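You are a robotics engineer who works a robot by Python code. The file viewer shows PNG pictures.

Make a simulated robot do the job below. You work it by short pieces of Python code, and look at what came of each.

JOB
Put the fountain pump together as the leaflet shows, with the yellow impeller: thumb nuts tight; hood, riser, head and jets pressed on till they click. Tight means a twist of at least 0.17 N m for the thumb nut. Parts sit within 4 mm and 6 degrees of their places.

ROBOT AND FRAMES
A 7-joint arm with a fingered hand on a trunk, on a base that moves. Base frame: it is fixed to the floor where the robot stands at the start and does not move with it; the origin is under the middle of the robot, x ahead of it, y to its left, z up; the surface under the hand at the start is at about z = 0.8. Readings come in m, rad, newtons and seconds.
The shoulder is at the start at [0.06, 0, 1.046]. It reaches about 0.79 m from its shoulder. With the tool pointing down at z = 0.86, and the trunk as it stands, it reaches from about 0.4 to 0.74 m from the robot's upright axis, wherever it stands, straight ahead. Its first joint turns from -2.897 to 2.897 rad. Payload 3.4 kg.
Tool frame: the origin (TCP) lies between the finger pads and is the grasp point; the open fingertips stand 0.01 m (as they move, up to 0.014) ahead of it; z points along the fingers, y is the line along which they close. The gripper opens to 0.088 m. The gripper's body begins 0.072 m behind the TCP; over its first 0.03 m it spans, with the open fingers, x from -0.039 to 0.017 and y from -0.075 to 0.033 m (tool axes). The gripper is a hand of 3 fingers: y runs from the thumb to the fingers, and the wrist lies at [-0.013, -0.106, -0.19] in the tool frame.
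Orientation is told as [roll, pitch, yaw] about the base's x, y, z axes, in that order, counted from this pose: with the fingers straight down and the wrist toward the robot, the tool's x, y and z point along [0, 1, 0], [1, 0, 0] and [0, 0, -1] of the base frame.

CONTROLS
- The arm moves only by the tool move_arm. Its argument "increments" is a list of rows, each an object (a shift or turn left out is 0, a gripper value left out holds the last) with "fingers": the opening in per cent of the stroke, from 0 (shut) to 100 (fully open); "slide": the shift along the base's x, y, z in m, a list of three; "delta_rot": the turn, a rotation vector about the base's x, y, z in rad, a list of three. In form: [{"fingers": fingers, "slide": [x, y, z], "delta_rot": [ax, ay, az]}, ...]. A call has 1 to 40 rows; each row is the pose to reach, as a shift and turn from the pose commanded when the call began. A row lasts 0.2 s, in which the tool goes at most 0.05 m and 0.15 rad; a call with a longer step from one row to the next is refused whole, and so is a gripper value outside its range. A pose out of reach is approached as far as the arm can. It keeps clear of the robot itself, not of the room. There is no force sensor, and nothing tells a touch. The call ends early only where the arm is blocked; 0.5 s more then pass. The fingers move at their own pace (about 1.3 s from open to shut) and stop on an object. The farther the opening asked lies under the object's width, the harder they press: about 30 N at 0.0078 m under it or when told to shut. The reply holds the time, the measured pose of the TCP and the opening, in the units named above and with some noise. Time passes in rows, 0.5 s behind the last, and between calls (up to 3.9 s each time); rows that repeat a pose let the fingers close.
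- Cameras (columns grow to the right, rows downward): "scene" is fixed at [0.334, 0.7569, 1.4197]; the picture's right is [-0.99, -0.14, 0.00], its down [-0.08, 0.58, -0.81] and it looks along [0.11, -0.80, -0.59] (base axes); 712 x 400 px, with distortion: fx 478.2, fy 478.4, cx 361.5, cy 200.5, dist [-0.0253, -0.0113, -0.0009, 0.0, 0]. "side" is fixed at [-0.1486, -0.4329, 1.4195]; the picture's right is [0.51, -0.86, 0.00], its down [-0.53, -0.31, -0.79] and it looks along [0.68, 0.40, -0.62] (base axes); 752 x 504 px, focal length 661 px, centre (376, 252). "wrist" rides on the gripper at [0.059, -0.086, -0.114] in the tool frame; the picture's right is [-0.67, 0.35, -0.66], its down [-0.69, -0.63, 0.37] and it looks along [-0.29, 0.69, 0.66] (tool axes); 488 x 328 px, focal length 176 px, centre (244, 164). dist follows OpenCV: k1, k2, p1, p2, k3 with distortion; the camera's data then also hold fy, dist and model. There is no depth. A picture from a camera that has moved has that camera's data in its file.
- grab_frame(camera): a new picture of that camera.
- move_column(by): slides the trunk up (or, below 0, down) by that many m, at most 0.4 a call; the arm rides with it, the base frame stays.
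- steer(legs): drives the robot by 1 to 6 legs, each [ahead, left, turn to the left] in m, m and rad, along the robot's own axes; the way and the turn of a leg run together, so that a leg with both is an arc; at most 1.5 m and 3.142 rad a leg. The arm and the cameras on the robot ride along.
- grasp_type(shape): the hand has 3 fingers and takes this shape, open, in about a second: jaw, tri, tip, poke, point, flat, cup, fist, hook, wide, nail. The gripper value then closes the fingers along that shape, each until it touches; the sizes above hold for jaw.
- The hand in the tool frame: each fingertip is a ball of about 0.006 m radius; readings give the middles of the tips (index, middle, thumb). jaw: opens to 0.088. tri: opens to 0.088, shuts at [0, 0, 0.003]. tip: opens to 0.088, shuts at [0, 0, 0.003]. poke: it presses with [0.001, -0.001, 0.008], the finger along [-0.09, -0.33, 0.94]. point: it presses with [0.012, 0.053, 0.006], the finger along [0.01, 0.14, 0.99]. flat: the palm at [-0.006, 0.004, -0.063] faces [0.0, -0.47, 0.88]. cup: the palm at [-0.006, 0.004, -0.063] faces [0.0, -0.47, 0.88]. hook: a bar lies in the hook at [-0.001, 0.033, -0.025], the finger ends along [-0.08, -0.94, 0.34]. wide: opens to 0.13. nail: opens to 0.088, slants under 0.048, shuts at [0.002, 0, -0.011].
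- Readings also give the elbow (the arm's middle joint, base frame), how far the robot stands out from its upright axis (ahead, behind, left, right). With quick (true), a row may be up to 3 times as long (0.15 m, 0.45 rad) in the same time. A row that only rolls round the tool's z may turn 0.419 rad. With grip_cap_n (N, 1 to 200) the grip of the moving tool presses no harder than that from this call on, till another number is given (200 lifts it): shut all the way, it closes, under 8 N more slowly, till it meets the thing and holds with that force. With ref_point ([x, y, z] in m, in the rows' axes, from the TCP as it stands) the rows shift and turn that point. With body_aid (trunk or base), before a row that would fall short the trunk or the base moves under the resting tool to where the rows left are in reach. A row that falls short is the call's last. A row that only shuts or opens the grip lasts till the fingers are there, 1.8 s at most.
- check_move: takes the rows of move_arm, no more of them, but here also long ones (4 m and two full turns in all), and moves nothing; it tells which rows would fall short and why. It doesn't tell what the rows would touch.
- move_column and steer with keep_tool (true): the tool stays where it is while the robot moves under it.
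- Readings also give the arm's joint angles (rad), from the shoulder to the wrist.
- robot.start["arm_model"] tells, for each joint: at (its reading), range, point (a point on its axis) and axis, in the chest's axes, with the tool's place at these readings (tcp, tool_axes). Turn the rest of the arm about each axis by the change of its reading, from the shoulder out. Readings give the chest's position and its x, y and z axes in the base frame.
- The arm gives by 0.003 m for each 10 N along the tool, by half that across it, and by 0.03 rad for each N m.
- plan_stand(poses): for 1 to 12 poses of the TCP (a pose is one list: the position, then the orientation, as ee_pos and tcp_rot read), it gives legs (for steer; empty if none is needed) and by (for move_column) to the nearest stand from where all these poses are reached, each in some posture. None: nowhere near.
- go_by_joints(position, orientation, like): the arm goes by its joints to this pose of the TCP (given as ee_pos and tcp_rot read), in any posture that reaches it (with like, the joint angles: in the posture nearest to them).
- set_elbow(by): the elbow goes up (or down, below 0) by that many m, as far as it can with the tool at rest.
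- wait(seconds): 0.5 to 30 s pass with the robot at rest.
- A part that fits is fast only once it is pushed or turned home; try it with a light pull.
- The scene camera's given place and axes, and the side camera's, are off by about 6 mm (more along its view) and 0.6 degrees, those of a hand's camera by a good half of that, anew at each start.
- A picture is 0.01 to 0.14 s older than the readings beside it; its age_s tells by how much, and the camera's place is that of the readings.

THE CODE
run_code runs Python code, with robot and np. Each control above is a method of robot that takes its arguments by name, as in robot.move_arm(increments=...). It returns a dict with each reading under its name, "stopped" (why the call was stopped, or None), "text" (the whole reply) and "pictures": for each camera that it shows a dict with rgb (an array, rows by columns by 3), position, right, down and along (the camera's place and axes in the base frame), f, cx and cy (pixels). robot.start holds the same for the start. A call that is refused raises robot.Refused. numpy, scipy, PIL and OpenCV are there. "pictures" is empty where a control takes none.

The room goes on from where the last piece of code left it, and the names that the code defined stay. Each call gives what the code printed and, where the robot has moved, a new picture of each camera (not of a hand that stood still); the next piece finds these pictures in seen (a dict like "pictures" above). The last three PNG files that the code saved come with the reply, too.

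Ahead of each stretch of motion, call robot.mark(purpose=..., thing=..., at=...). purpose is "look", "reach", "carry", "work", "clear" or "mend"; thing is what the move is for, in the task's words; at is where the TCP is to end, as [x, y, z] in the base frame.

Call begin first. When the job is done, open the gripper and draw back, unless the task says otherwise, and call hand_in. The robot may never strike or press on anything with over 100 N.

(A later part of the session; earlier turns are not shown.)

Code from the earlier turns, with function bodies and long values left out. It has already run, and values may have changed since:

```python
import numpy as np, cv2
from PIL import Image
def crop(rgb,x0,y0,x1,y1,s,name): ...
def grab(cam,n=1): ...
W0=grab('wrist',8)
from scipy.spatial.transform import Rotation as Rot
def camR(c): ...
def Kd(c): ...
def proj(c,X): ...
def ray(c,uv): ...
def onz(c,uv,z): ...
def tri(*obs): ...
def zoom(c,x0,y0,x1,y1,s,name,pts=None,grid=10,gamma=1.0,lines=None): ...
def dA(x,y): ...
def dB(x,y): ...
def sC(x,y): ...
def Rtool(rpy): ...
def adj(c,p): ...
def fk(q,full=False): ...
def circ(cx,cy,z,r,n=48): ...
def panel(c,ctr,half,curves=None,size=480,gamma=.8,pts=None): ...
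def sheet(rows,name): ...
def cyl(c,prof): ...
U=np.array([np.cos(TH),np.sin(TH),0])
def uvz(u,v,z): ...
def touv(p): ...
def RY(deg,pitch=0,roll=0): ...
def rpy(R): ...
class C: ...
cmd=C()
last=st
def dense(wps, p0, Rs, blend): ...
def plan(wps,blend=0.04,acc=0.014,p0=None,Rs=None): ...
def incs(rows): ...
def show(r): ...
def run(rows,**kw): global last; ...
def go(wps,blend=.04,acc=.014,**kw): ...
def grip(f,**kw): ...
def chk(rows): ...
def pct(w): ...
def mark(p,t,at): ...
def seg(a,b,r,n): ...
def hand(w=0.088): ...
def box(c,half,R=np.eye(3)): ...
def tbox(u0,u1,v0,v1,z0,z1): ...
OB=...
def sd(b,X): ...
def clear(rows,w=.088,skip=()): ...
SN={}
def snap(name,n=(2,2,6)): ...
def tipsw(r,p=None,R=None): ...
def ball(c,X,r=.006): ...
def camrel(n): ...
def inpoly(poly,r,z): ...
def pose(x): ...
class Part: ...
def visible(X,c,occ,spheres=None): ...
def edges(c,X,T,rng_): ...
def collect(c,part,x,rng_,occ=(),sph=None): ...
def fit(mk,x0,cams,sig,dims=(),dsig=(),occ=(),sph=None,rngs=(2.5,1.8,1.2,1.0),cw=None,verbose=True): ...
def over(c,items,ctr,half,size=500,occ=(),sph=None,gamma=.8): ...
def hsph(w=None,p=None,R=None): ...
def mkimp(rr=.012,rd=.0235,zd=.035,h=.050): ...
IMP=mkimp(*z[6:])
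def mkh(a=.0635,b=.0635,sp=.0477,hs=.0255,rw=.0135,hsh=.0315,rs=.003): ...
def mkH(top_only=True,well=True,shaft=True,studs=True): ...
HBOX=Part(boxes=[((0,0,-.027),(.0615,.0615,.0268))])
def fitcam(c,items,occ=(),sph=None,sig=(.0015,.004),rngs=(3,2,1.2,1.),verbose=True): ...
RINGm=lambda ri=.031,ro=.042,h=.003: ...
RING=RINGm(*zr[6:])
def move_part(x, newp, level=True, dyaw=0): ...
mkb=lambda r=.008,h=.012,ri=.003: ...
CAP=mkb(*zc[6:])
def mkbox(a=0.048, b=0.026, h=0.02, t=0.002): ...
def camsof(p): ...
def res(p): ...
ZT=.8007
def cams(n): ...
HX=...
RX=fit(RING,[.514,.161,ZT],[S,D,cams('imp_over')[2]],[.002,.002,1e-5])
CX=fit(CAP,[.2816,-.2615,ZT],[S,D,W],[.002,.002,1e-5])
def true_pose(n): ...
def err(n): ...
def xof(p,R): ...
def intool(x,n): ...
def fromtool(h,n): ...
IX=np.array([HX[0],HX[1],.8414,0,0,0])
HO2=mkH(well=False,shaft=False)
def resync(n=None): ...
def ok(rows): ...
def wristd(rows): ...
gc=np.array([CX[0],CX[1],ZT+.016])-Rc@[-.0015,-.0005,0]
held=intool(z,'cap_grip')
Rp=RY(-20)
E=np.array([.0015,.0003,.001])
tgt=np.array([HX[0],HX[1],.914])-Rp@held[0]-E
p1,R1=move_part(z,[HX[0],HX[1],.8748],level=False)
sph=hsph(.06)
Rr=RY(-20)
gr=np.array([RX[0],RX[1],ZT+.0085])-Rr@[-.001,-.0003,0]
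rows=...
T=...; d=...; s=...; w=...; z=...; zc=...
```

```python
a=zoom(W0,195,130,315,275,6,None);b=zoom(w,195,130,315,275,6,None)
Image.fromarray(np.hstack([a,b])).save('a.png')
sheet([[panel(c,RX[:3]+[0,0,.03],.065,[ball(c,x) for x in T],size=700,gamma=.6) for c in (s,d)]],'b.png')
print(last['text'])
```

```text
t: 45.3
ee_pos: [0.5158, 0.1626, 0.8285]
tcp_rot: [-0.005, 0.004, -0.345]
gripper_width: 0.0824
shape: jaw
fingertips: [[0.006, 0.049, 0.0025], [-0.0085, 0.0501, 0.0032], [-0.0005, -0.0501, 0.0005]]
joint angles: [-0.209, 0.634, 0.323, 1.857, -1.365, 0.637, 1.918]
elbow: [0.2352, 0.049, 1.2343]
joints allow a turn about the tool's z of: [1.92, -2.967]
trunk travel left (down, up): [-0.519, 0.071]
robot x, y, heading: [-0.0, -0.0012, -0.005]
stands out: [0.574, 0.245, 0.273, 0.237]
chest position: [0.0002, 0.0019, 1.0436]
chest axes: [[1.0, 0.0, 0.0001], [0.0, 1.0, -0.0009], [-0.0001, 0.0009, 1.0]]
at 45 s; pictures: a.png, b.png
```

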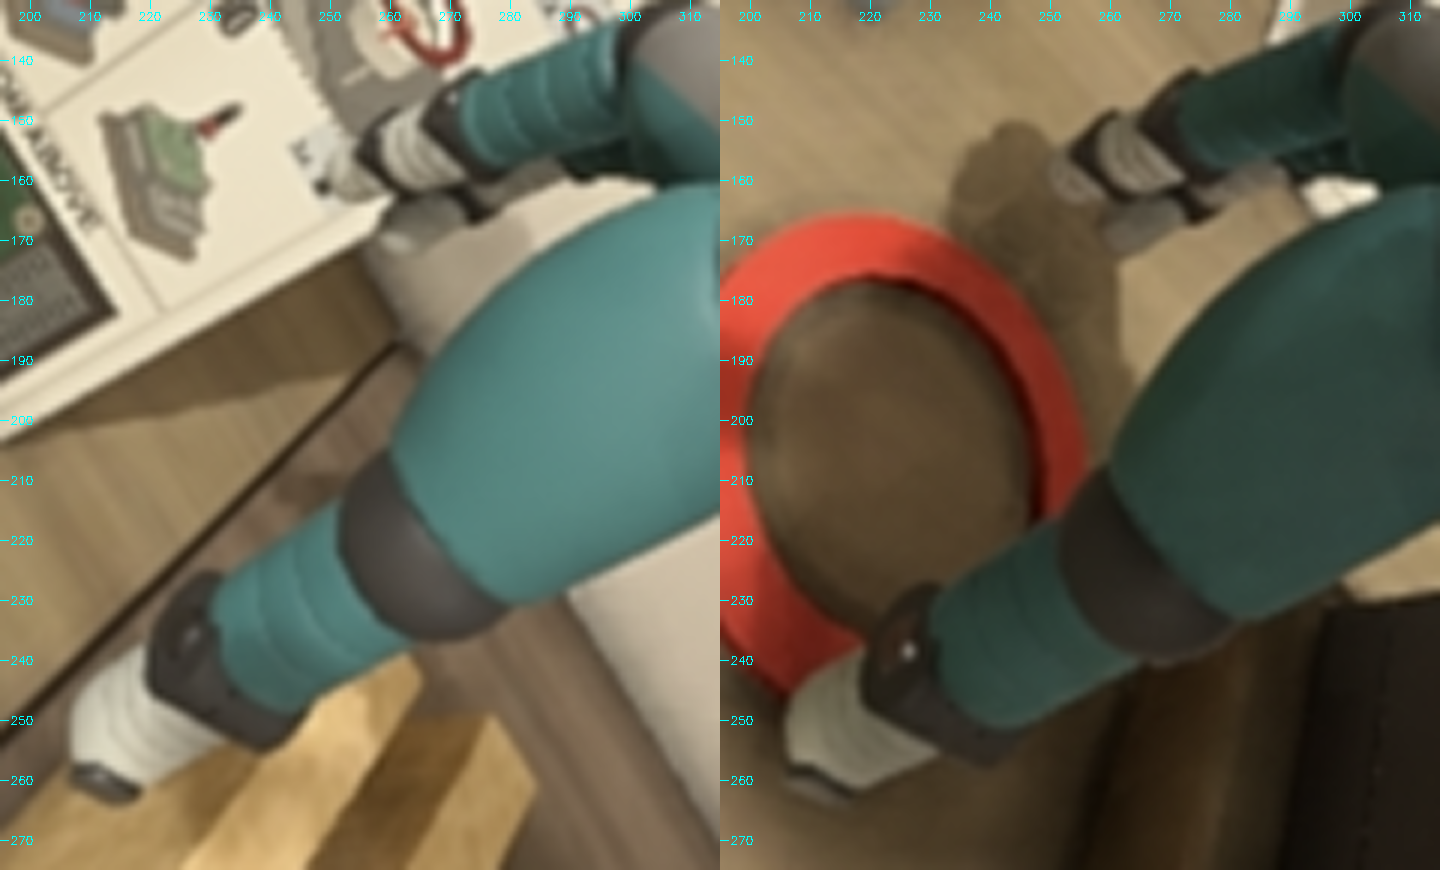

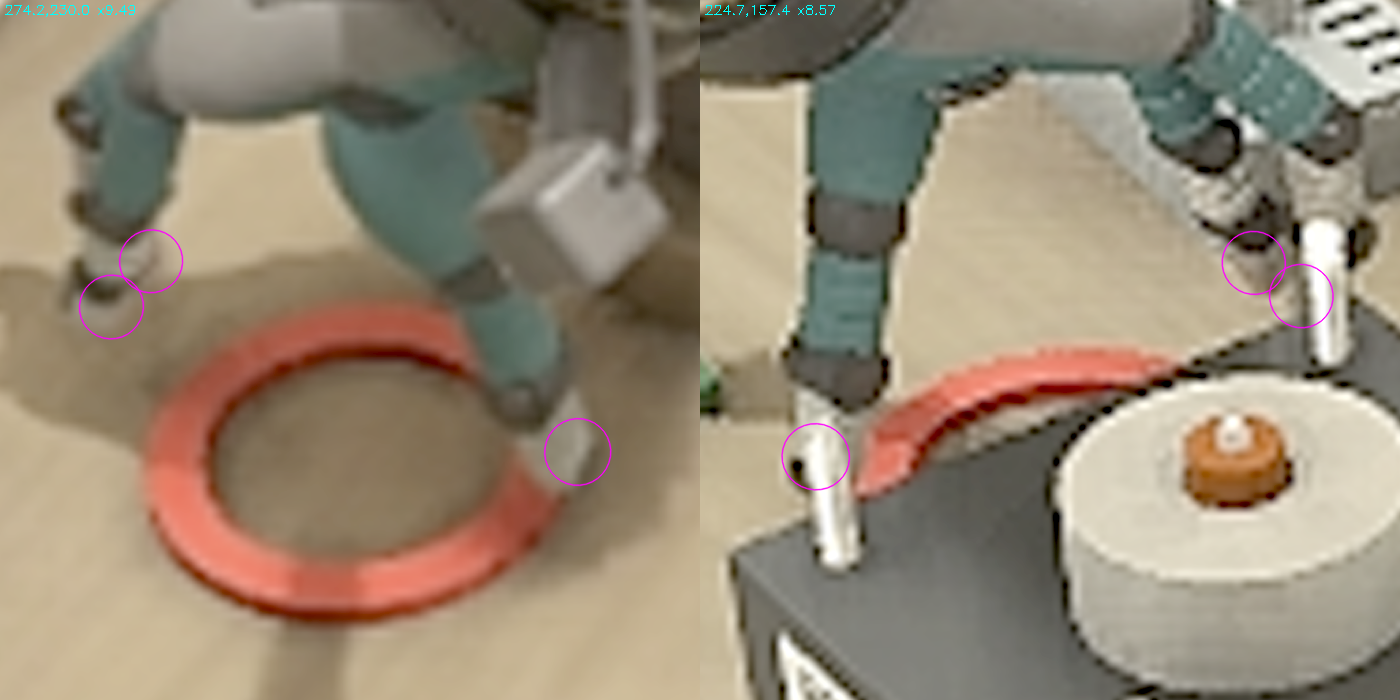

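```python
g=cmd.p+cmd.R@[-.001,-.0008,.0203]
go([dict(p=np.r_[g[:2],g[2]+.008],v=.008,b=.004),dict(p=g,v=.004)])
grip(0,grip_cap_n=7)
s,d,w=snap('ring_grip');print(err('ring_grip'))
sph=hsph(.08);z=fit(RING,RX,[s,w],[.002,.002,.001,.02,.02],sph=sph);held=intool(z,'ring_grip');print(held[0])
sheet([[over(c,[(RING,z)],RX[:3]+[0,0,.01],.06,700,sph=sph) for c in (s,w)]],'a.png')
```

```text
t 46.4 ee [0.5136, 0.1606, 0.8107] err mm [ 0.3 -0.7  1.8] rot err [-0.004  0.005  0.004] w 0.0824 stopped None
   q [-0.234, 0.677, 0.293, 1.859, -1.428, 0.62, 1.993] elbow [0.2399, 0.0534, 1.2265] chest z 1.0437 tips [[0.006, 0.049, 0.0025], [-0.0085, 0.0501, 0.0032], [-0.0005, -0.0501, 0.0005]]
t 47.5 ee [0.5136, 0.1605, 0.8105] err mm [ 0.3 -0.8  1.6] rot err [-0.005  0.002  0.006] w 0.0741 stopped None
   q [-0.236, 0.677, 0.291, 1.861, -1.435, 0.62, 1.998] elbow [0.2415, 0.0513, 1.2264] chest z 1.0437 tips [[0.0053, 0.0448, 0.0038], [-0.0085, 0.0426, 0.004], [-0.0002, -0.0442, 0.0024]]
[-0.0001 -0.0001  0.0003]
fit [0.5163 0.1603 0.801 ] tilt [ 0.1  0.6 -0. ] dims [] sd mm [0.25 0.22 0.36] [0.3 0.3 0. ] n [102, 178]
[0.0002 0.0033 0.0082]
at 47 s; pictures: scene, wrist, side, a.png
```

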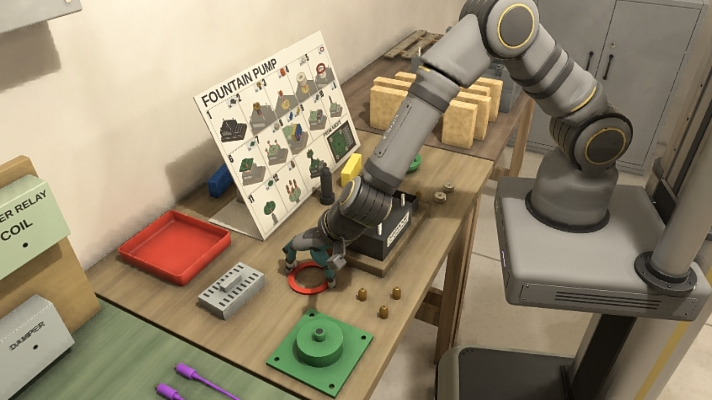

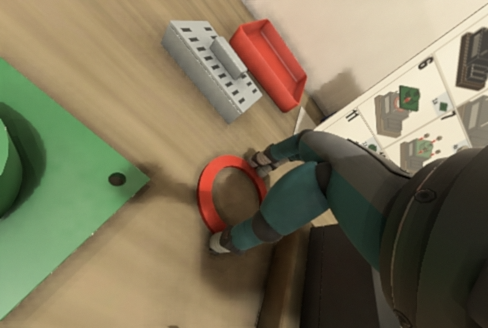

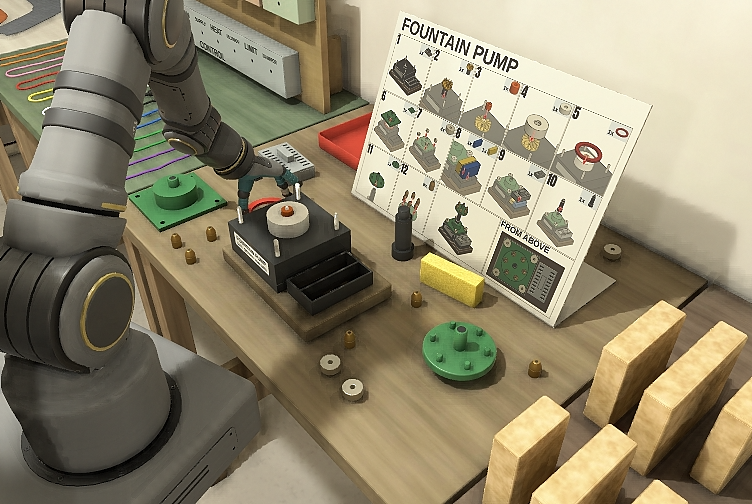

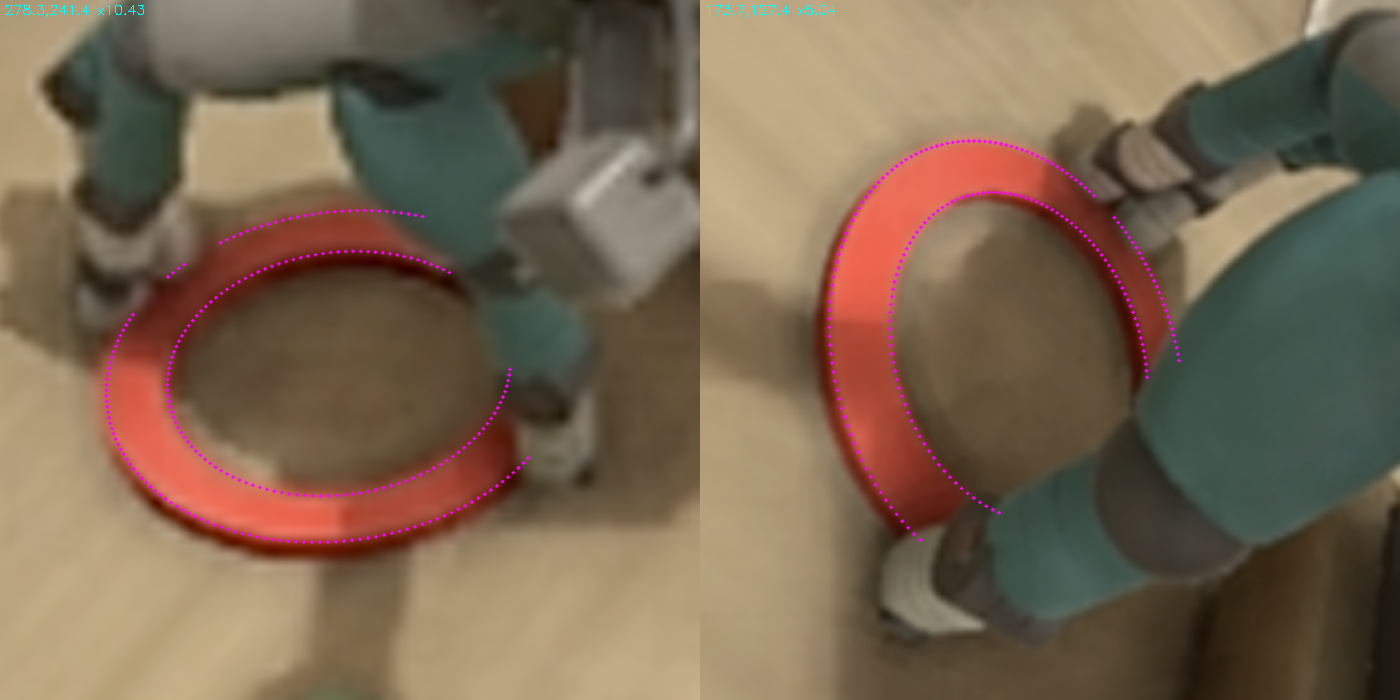

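```python
mark('carry','red ring',[HX[0],HX[1],.884])
go([dict(p=cmd.p+[0,0,.022],v=.008)])
s,d,w=snap('ring_up');print(err('ring_up'))
sph=hsph(.08);z=fit(RING,fromtool(held,'ring_up'),[s,d,w],[.002,.002,.002,.04,.04],sph=sph,occ=[(HBOX,HX)]);held=intool(z,'ring_up');print(held[0])
sheet([[over(c,[(RING,z)],z[:3]+[0,0,.01],.06,700,sph=sph) for c in (s,w)]],'a.png')
```

```text
t 48.9 ee [0.514, 0.1604, 0.8295] err mm [ 0.7 -0.9 -1.4] rot err [-0.005  0.006  0.005] w 0.0574 stopped None
   q [-0.211, 0.621, 0.318, 1.868, -1.358, 0.632, 1.911] elbow [0.2322, 0.0476, 1.2375] chest z 1.0436 tips [[0.0053, 0.0406, 0.005], [-0.0094, 0.0302, 0.0029], [-0.0001, -0.0287, 0.0029]]
[-0.0005 -0.0003 -0.0006]
fit [0.5146 0.1606 0.8247] tilt [-1.9  0.4  0. ] dims [] sd mm [0.31 0.23 0.31] [0.5 0.5 0. ] n [34, 45, 30]
[0.0003 0.0018 0.0056]
at 50 s; pictures: scene, wrist, side, a.png
```

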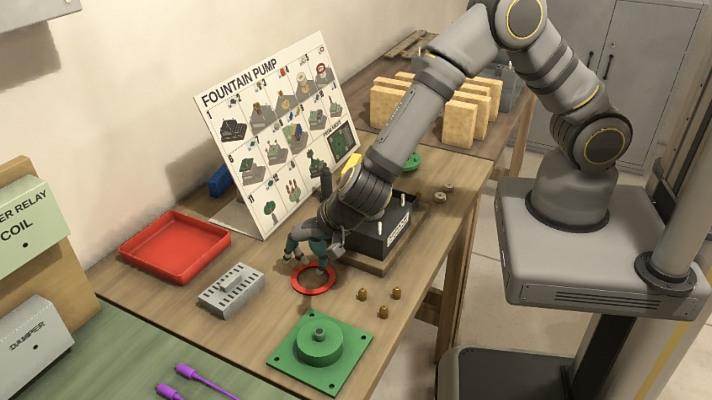

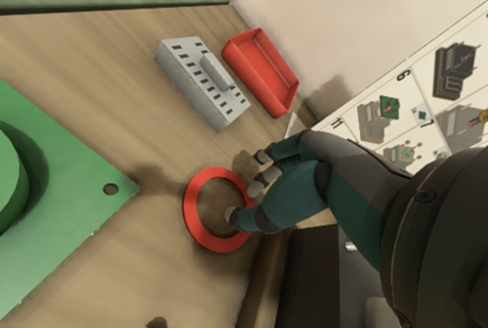

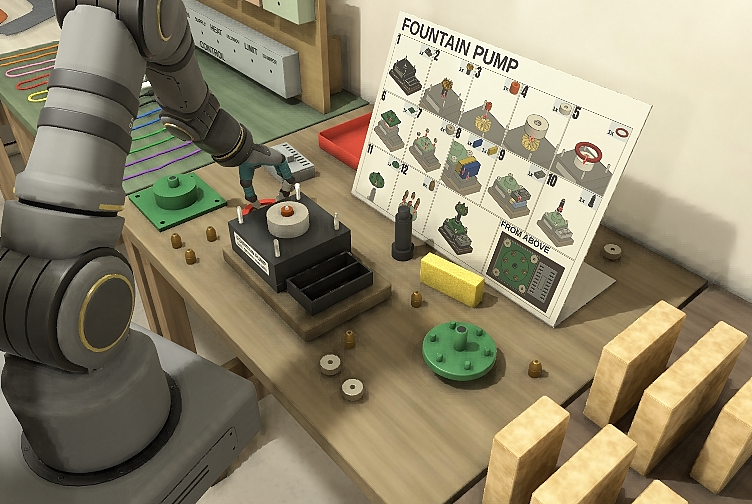

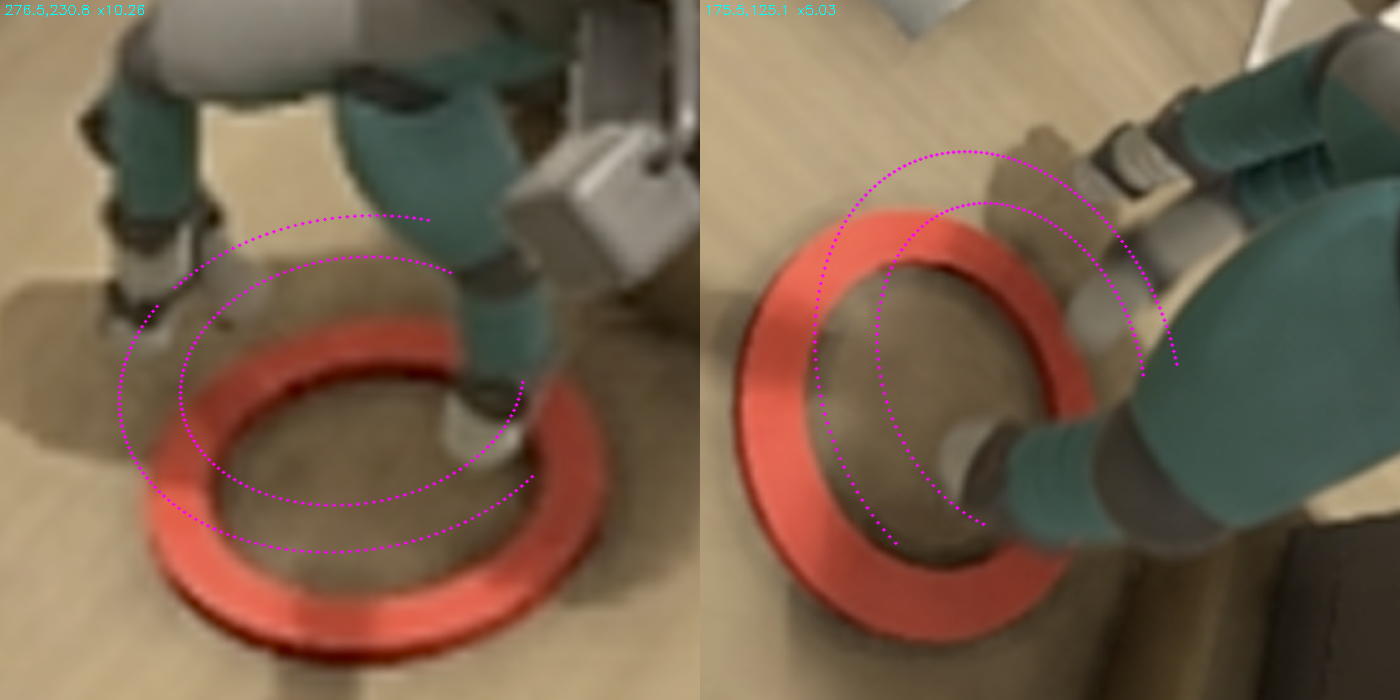

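```python
RX=fit(RING,[*onz(s,(313,278),ZT+.0035)[:2],ZT],[s,w],[.003,.003,1e-5],sph=hsph(.05))
mkr=lambda ri,ro,h: Part([(0,0,[(ri,0),(ro,0),(ro,h),(ri,h)],[0,1,2,3],[])])
for n in ('ring_up','ring_pre'):
    zz=fit(mkr,RX,[cams(n)[2]],[.002,.002,1e-5],dims=[.0295,.04,.0035],dsig=[.001]*3,sph=hsph(.06,SN[n]['p'],SN[n]['R']),rngs=(1.5,1,.8))
mark('mend','red ring',RX[:3]+U*.035+[0,0,.005])
r=robot.grasp_type(shape='nail'); last=r; show(r)
pn=RX[:3]+cmd.R[:,1]*.0348; pn[2]=cmd.p[2]-.008
rows=plan([dict(p=pn,f=pct(.0215),v=.008)]); run(rows,grip_cap_n=5)
s,d,w=snap('ring_pre2');print(err('ring_pre2'))
p_,R_=true_pose('ring_pre2');T=tipsw(last,p_,R_)
sheet([[panel(c,pn,.045,cyl(RX,[(.04,ZT+.0035),(.0295,ZT+.0035)])+[ball(c,x) for x in T],size=480,gamma=.6) for c in (s,d,w)]],'a.png')
```

```text
fit [0.5112 0.1604 0.8007] tilt [-0. -0. -0.] dims [] sd mm [0.09 0.09 0.01] [0. 0. 0.] n [125, 203]
fit [0.511  0.1606 0.8007] tilt [-0.  0. -0.] dims [0.0293 0.0402 0.0042] sd mm [0.11 0.13 0.01] [0. 0. 0.] n [274]
fit [0.5126 0.1594 0.8007] tilt [-0. -0. -0.] dims [0.0292 0.0405 0.0022] sd mm [0.24 0.25 0.01] [0. 0. 0.] n [110]
t 50.9 ee [0.514, 0.1605, 0.8295] err mm [ 0.7 -0.8 -1.4] rot err [-0.005  0.006  0.005] w 0.0833 stopped None
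   q [-0.211, 0.621, 0.318, 1.868, -1.358, 0.632, 1.913] elbow [0.2322, 0.0476, 1.2375] chest z 1.0436 tips [[0.0009, 0.0483, 0.0012], [-0.0085, -0.0045, -0.037], [-0.0006, -0.0493, 0.0025]]
t 52.5 ee [0.5443, 0.1483, 0.8228] err mm [ 0.4 -0.2 -0.1] rot err [-0.004  0.006  0.004] w 0.0236 stopped None
   q [-0.176, 0.7, 0.3, 1.756, -1.342, 0.609, 1.827] elbow [0.2447, 0.0455, 1.2224] chest z 1.0436 tips [[0.0018, 0.0156, -0.0117], [-0.0076, -0.0036, -0.0397], [0.0013, -0.0187, -0.0121]]
[ 0.0001 -0.     -0.0002]
at 53 s; pictures: scene, wrist, side, a.png
```

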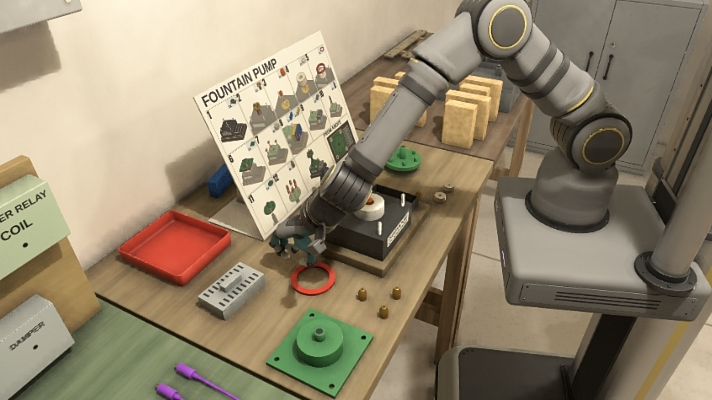

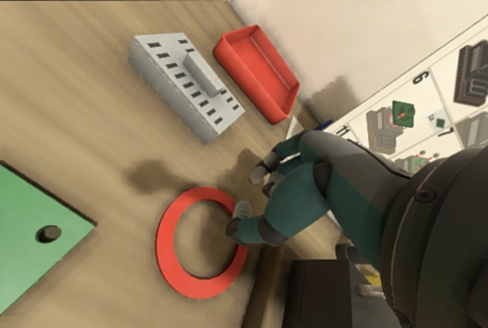

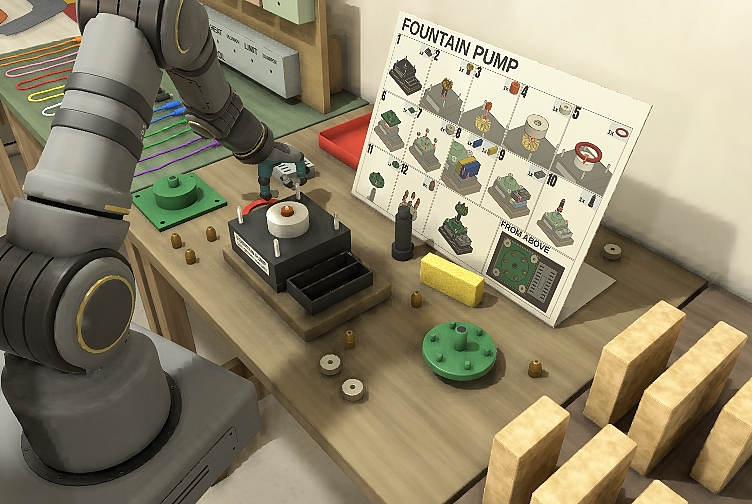

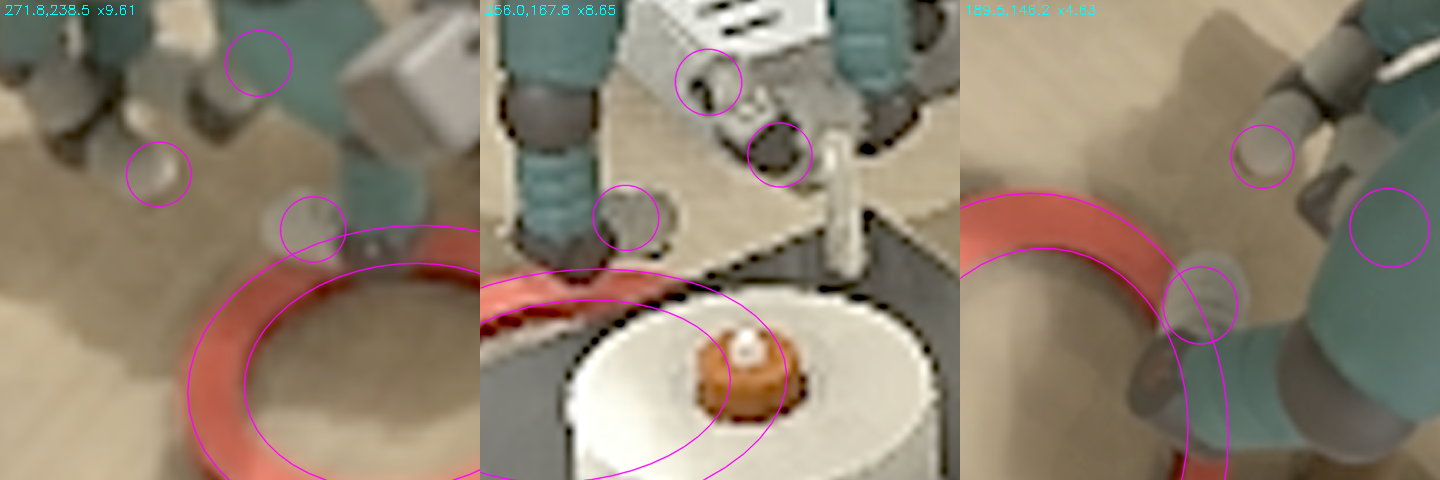

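```python
RING=mkr(.0293,.0402,.004)
RX=fit(RING,RX,[s,w],[.002,.002,1e-5],sph=hsph(.05))
pn=RX[:3]-cmd.R[:,1]*.0348-cmd.R[:,0]*.0015; pn[2]=ZT-.0075
rows=plan([dict(p=np.r_[pn[:2],ZT+.012],v=.03,b=.012),dict(p=pn+[0,0,.006],v=.008,b=.003),dict(p=pn,v=.003)])
print(clear(rows,.05),wristd(rows)); run(rows)
s,d,w=snap('ring_dn2');print(err('ring_dn2'))
p_,R_=true_pose('ring_dn2');T=tipsw(last,p_,R_)
sheet([[panel(c,pn+[0,0,.012],.04,cyl(RX,[(.04,ZT+.0035),(.0295,ZT+.0035)])+[ball(c,x) for x in T],size=700,gamma=.6) for c in (s,w)]],'a.png')
```

```text
fit [0.5116 0.1607 0.8007] tilt [-0.  0.  0.] dims [] sd mm [0.04 0.04 0.01] [0. 0. 0.] n [206, 367]
{'pump': (np.float64(0.025), 7), 'studs': (np.float64(0.027), 6)} (np.float64(0.372), np.float64(0.409))
t 54.5 ee [0.4782, 0.1701, 0.7955] err mm [-0.2 -1.1  2.3] rot err [-0.004  0.     0.003] w 0.0232 stopped None
   q [-0.286, 0.66, 0.297, 1.965, -1.524, 0.639, 2.171] elbow [0.2333, 0.0638, 1.2302] chest z 1.0436 tips [[0.0026, 0.0171, -0.0114], [-0.0076, -0.0036, -0.0397], [0.0023, -0.0165, -0.0123]]
[ 0.0008 -0.0004  0.0022]
at 54 s; pictures: scene, wrist, side, a.png
```

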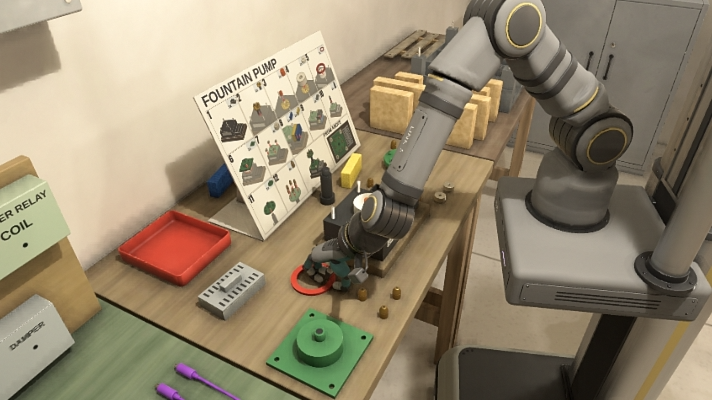

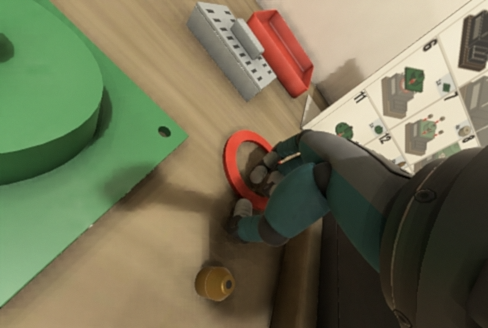

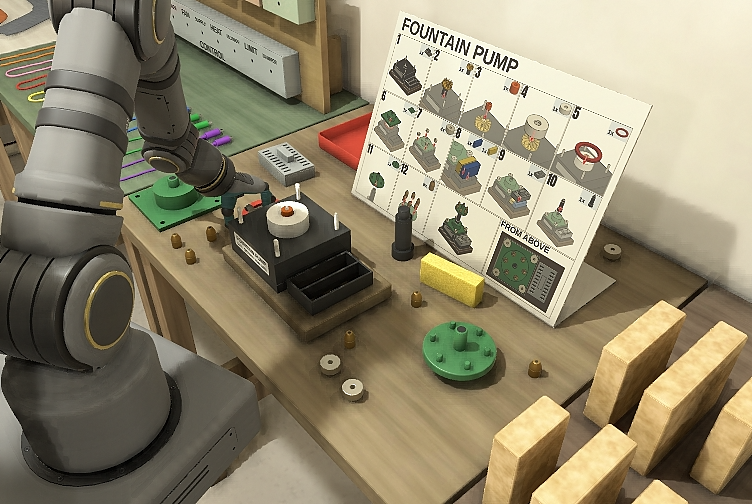

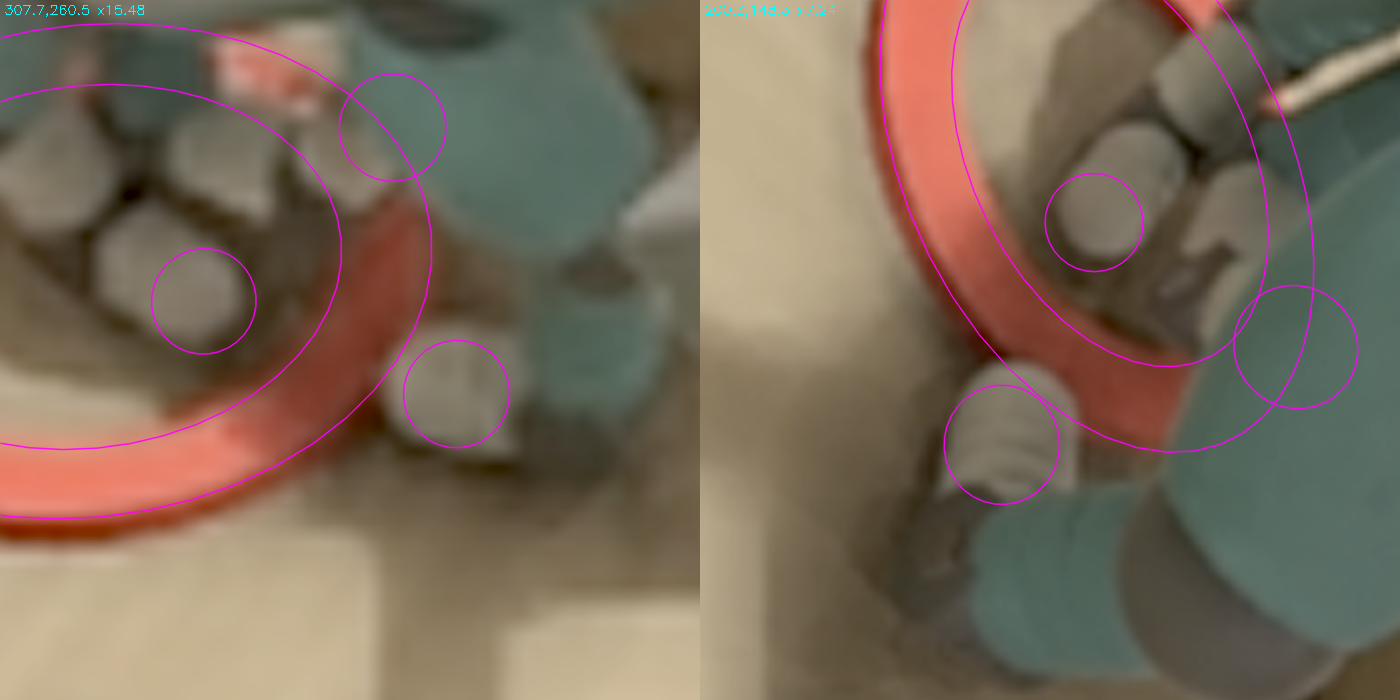

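```python
grip(0,grip_cap_n=5)
s,d,w=snap('ring_grip2');print(err('ring_grip2'))
a=[panel(c,pn+[0,0,.012]+U*.015,.055,None,size=600,gamma=.6) for c in (s,w)]
if last['gripper_width']>.004:
    mark('carry','red ring',[HX[0]-.033,HX[1]+.012,.892])
    run([(cmd.p+[0,0,dz],cmd.R,None) for dz in (.004,.012,.02,.024)])
    s,d,w=snap('ring_up2');print(err('ring_up2'))
    sheet([a,[panel(c,pn+[0,0,.03]+U*.015,.055,None,size=600,gamma=.6) for c in (s,w)]],'a.png')
else: sheet([a],'a.png')
```

```text
t 55.3 ee [0.4786, 0.1703, 0.7953] err mm [ 0.2 -0.9  2.1] rot err [-0.002 -0.     0.003] w 0.012 stopped None
   q [-0.286, 0.661, 0.295, 1.965, -1.525, 0.639, 2.173] elbow [0.2333, 0.0638, 1.2302] chest z 1.0434 tips [[0.004, 0.0106, -0.0107], [-0.0079, -0.0035, -0.0398], [0.0027, -0.0121, -0.0118]]
[ 0.0012 -0.0002  0.0021]
t 56.6 ee [0.4779, 0.1706, 0.8149] err mm [-0.5 -0.6 -2.3] rot err [-0.003  0.005  0.006] w 0.0061 stopped None
   q [-0.265, 0.595, 0.319, 1.984, -1.447, 0.646, 2.087] elbow [0.2236, 0.0545, 1.2419] chest z 1.0434 tips [[0.003, 0.0084, -0.0102], [-0.007, -0.0034, -0.0466], [0.0028, -0.0115, -0.0116]]
[-0.0015  0.0001 -0.0015]
at 57 s; pictures: scene, wrist, side, a.png
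```

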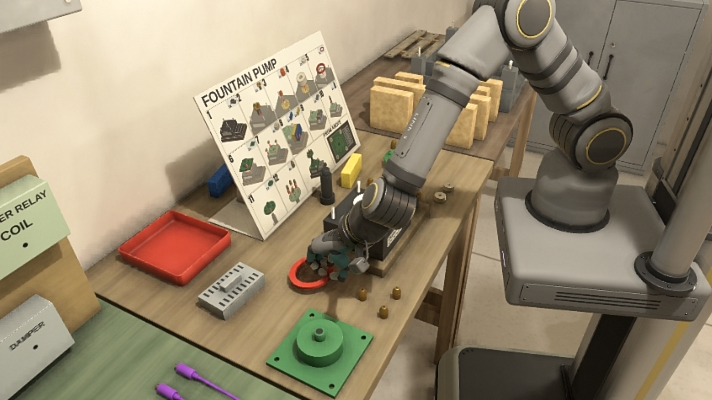

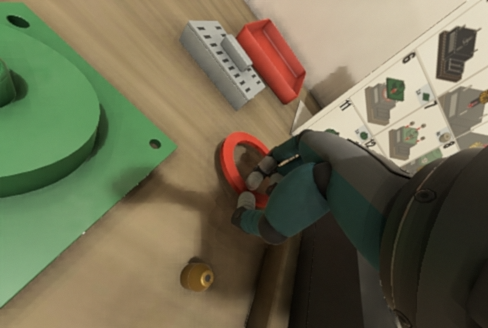

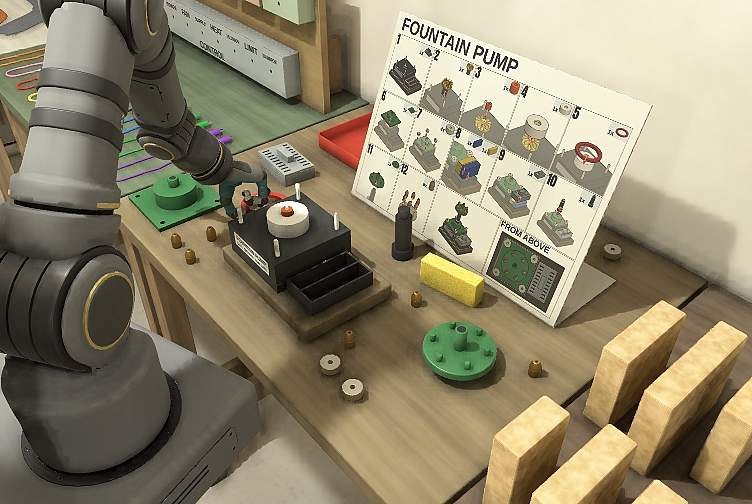

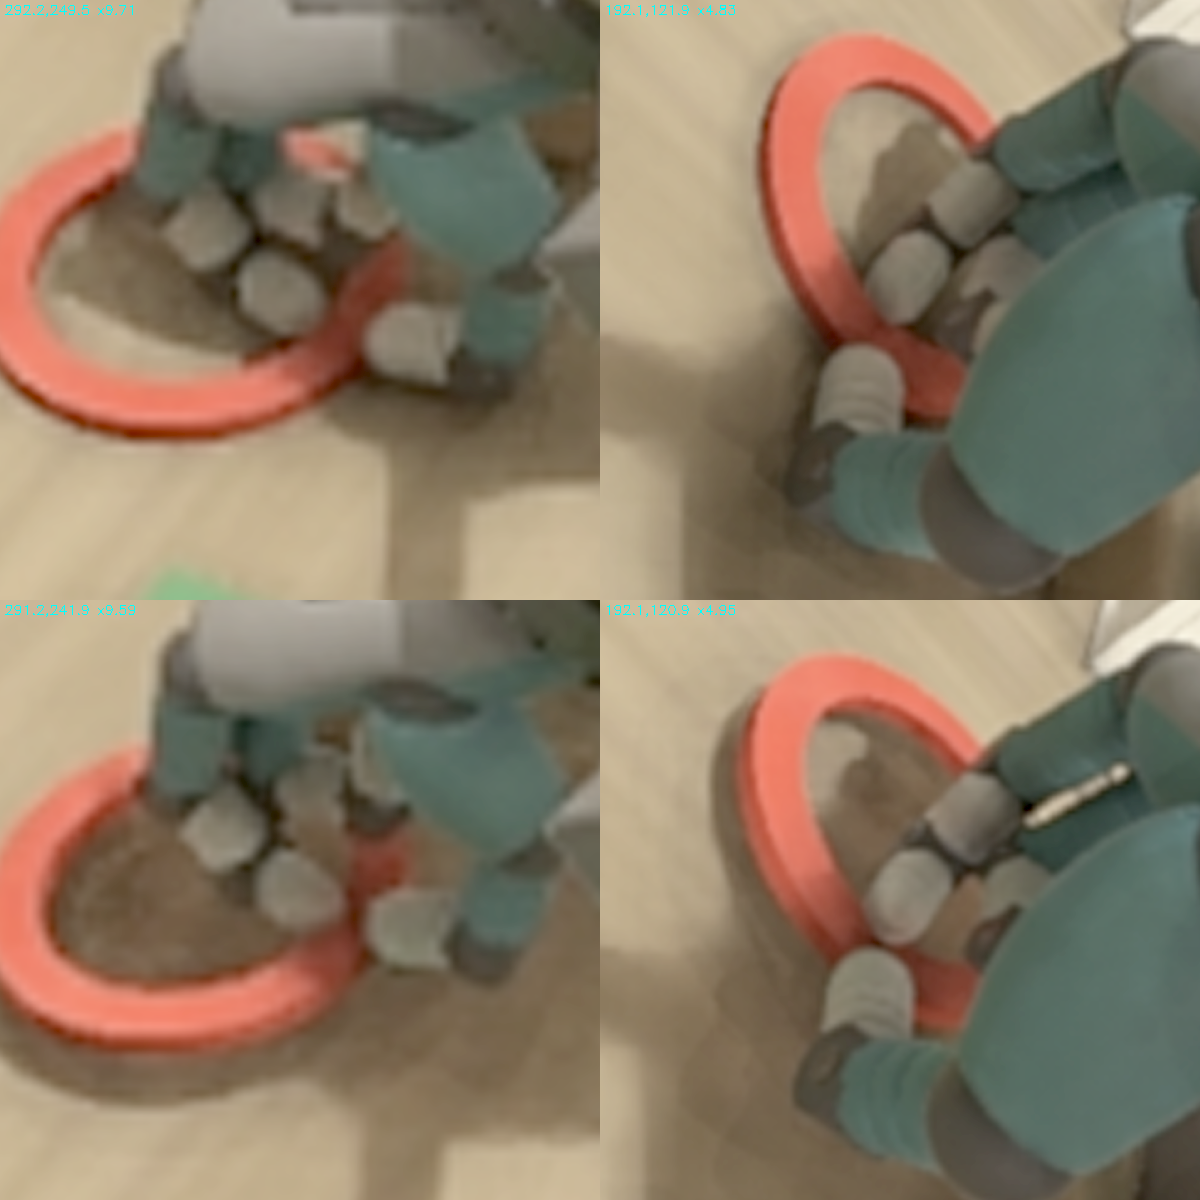

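```python
def nsph(r=None,p=None,R=None):
    r=last if r is None else r; t=np.array(r['fingertips']); s=[]
    s+=seg(t[0],t[0]+[0,.024,-.022],.007,5)+seg(t[0]+[0,.024,-.022],(.008,.025,-.068),.009,4)
    s+=seg(t[1],(-.01,.025,-.03),.008,5)+seg((-.01,.025,-.03),(-.012,.022,-.068),.009,4)
    s+=seg(t[2]+[0,.002,0],t[2]+[0,-.016,-.002],.0075,4)+seg(t[2]+[0,-.016,-.002],(0,-.034,-.045),.008,4)+seg((0,-.034,-.045),(0,-.028,-.075),.013,4)
    s+=seg((-.008,.012,-.075),(-.013,-.04,-.10),.024,4)+seg((-.013,-.05,-.115),(-.013,-.106,-.19),.043,4)
    H=np.array(s);H[:,:3]=(cmd.p if p is None else p)+H[:,:3]@(cmd.R if R is None else R).T;H[:,3]+=.001;return H
sph=nsph()
z=fit(RING,RX+[0,0,.017,0,0,0],[s,d,w],[.003,.003,.004,.1,.1],sph=sph,occ=[(HBOX,HX)],rngs=(4,3,2,1.2,1));held=intool(z,'ring_up2');print(held[0])
sheet([[over(c,[(RING,z)],z[:3],.06,700,sph=sph) for c in (s,w)]],'a.png')
```

```text
fit [0.5132 0.1609 0.8167] tilt [-1.4  6.6  0. ] dims [] sd mm [0.18 0.14 0.22] [0.3 0.2 0. ] n [136, 55, 212]
[ 0.0025  0.0377 -0.0012]
at 57 s; pictures: a.png
```

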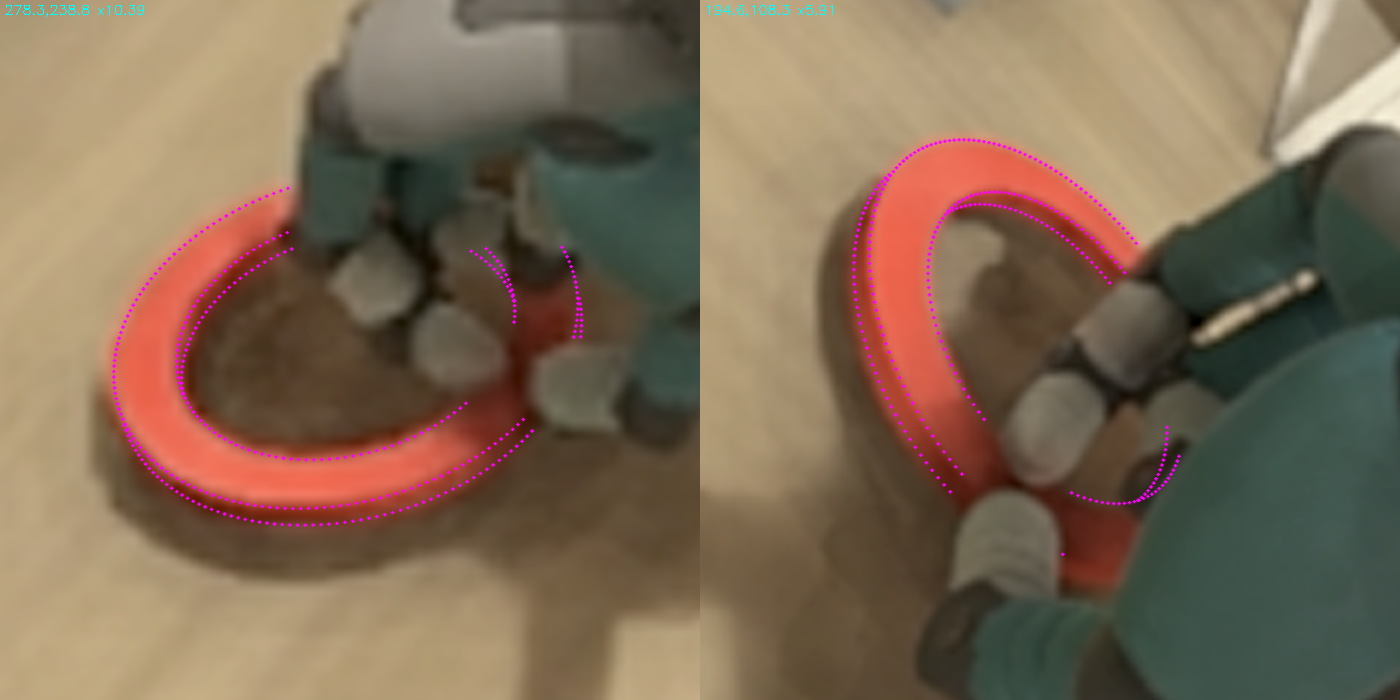

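```python
CC=np.array([zc[0],zc[1]]);E=np.array([.001,.0003,.0005])
tgt=np.array([*CC,.9085])-cmd.R@held[0]-E
rows=plan([dict(p=cmd.p+[0,0,.11],v=.03,b=.025),dict(p=np.r_[tgt[:2],cmd.p[2]+.11],v=.035,b=.012),dict(p=tgt,v=.01)],acc=.01)
print(len(rows),wristd(rows))
if ok(rows):
    run(rows); s,d,w=snap('ring_over');print(err('ring_over'));sph=nsph()
    x0=fromtool(held,'ring_over'); CXP=np.r_[CC,.8748,0,0,0]
    w2=fitcam(w,[(HO2,HX),(CAP,CXP)],[(HBOX,HX),(RING,x0)],sph,sig=(.0007,.002))
    z=fit(RING,x0,[s,d,w2],[.003,.003,.004,.1,.1],sph=sph,occ=[(CAP,CXP)],rngs=(4,3,2,1.2,1));print(intool(z,'ring_over')[0])
    sheet([[over(c,[(RING,z),(CAP,CXP)],z[:3],.06,480,sph=sph) for c in (s,d,w2)]],'a.png')
```

```text
12 (np.float64(0.243), np.float64(0.372))
t 59.5 ee [0.3887, 0.0565, 0.9074] err mm [-0.1  0.6  0.6] rot err [-0.001  0.005  0.006] w 0.0061 stopped None
   q [0.035, -0.101, 0.365, 2.519, -1.08, 0.403, 1.63] elbow [0.0655, 0.0113, 1.3069] chest z 1.0434 tips [[0.0032, 0.008, -0.0108], [-0.0079, -0.0017, -0.0468], [0.0028, -0.0115, -0.0116]]
[ 0.0002 -0.0003 -0.0006]
cam [-0.9  0.3  0.8 -1.5  0.9 -0. ] n 309 med px 0.19
fit [0.4239 0.0458 0.9063] tilt [-5.2  9.3 -0. ] dims [] sd mm [0.12 0.11 0.11] [0.2 0.1 0. ] n [146, 204, 221]
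[ 0.0026  0.0362 -0.0002]
at 59 s; pictures: scene, wrist, side, a.png
```

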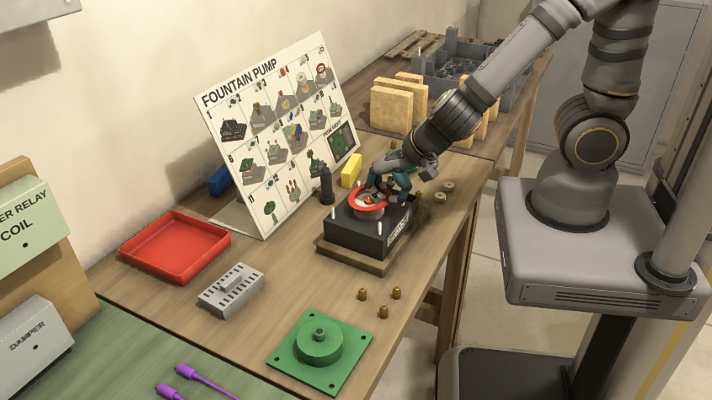

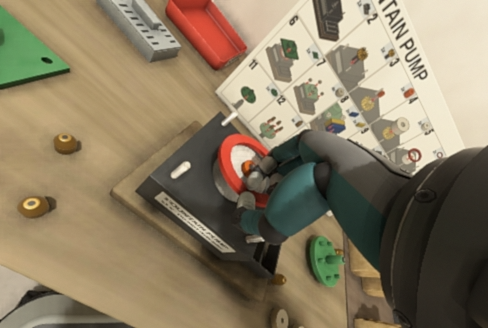

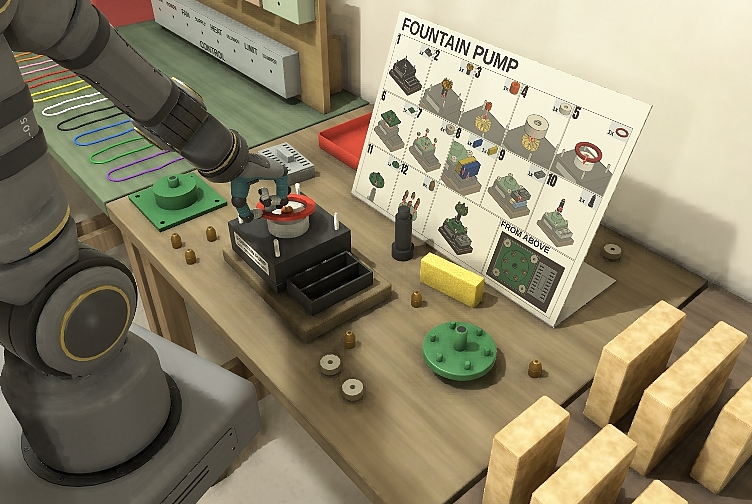

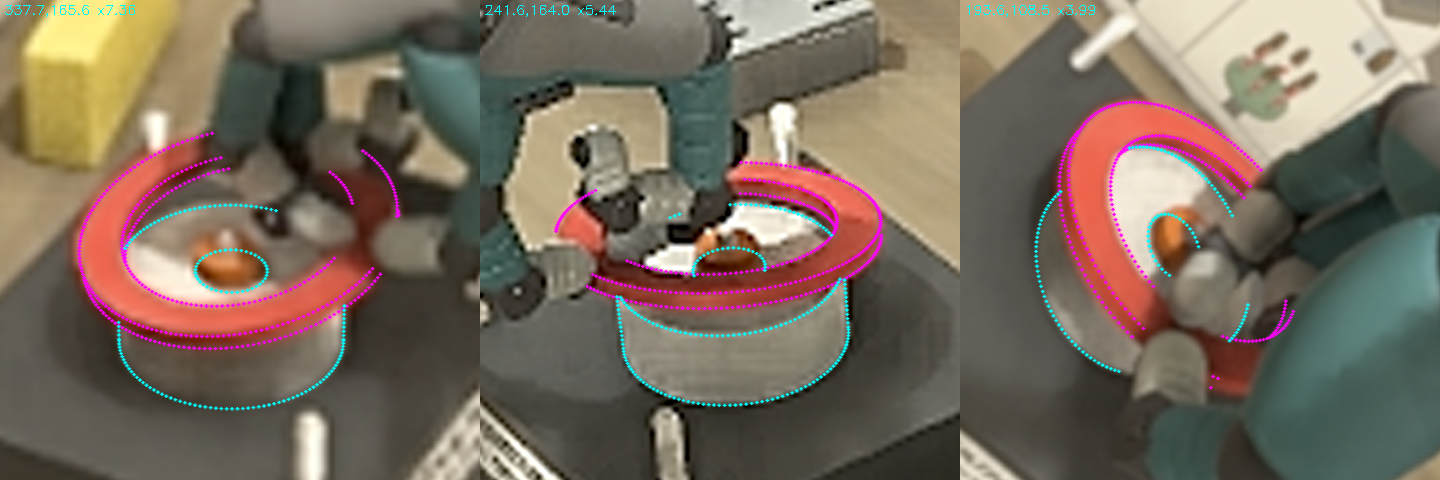

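```python
yv=cmd.R[:,1].copy();xv=cmd.R[:,0].copy()
tl=np.array([z[3],z[4],0]); dR=Rot.from_rotvec(-yv*(tl@yv)).as_matrix()
newp=np.r_[CC,.8962]+yv*.0015
p1=newp+dR@(cmd.p-z[:3]);R1=dR@cmd.R
rows=plan([dict(p=p1+[0,0,.006],R=R1,v=.012,b=.002),dict(p=p1,v=.003)])
if ok(rows):
    held=intool(z,'ring_over');run(rows); s,d,w=snap('ring_in');print(err('ring_in'));sph=nsph()
    x0=fromtool(held,'ring_in')
    w2=fitcam(w,[(HO2,HX)],[(HBOX,HX),(RING,x0),(CAP,CXP)],sph,sig=(.0007,.002))
    z=fit(RING,x0,[s,d,w2],[.003,.003,.004,.1,.1],sph=sph,occ=[(CAP,CXP)],rngs=(4,3,2,1.2,1));print(intool(z,'ring_in')[0],CC)
    sheet([[over(c,[(RING,z),(CAP,CXP)],z[:3],.05,480,sph=sph) for c in (s,d,w2)],[panel(c,z[:3],.05,None,480) for c in (s,d,w2)]],'a.png')
```

```text
would fall short: row 6, 7 (row 6: joint 4 at its end (1 is at the shoulder); short by 0.004 m and 0.017 rad; the last pose is in reach with the trunk moved by -0.05 m; with body_aid the robot looks for a place from which the rows are in reach)
fingertips at the last pose, as now bent (base frame): [[0.4, 0.053, 0.907], [0.385, 0.042, 0.942], [0.382, 0.058, 0.908]]
at 59 s; pictures: scene, wrist, side
```

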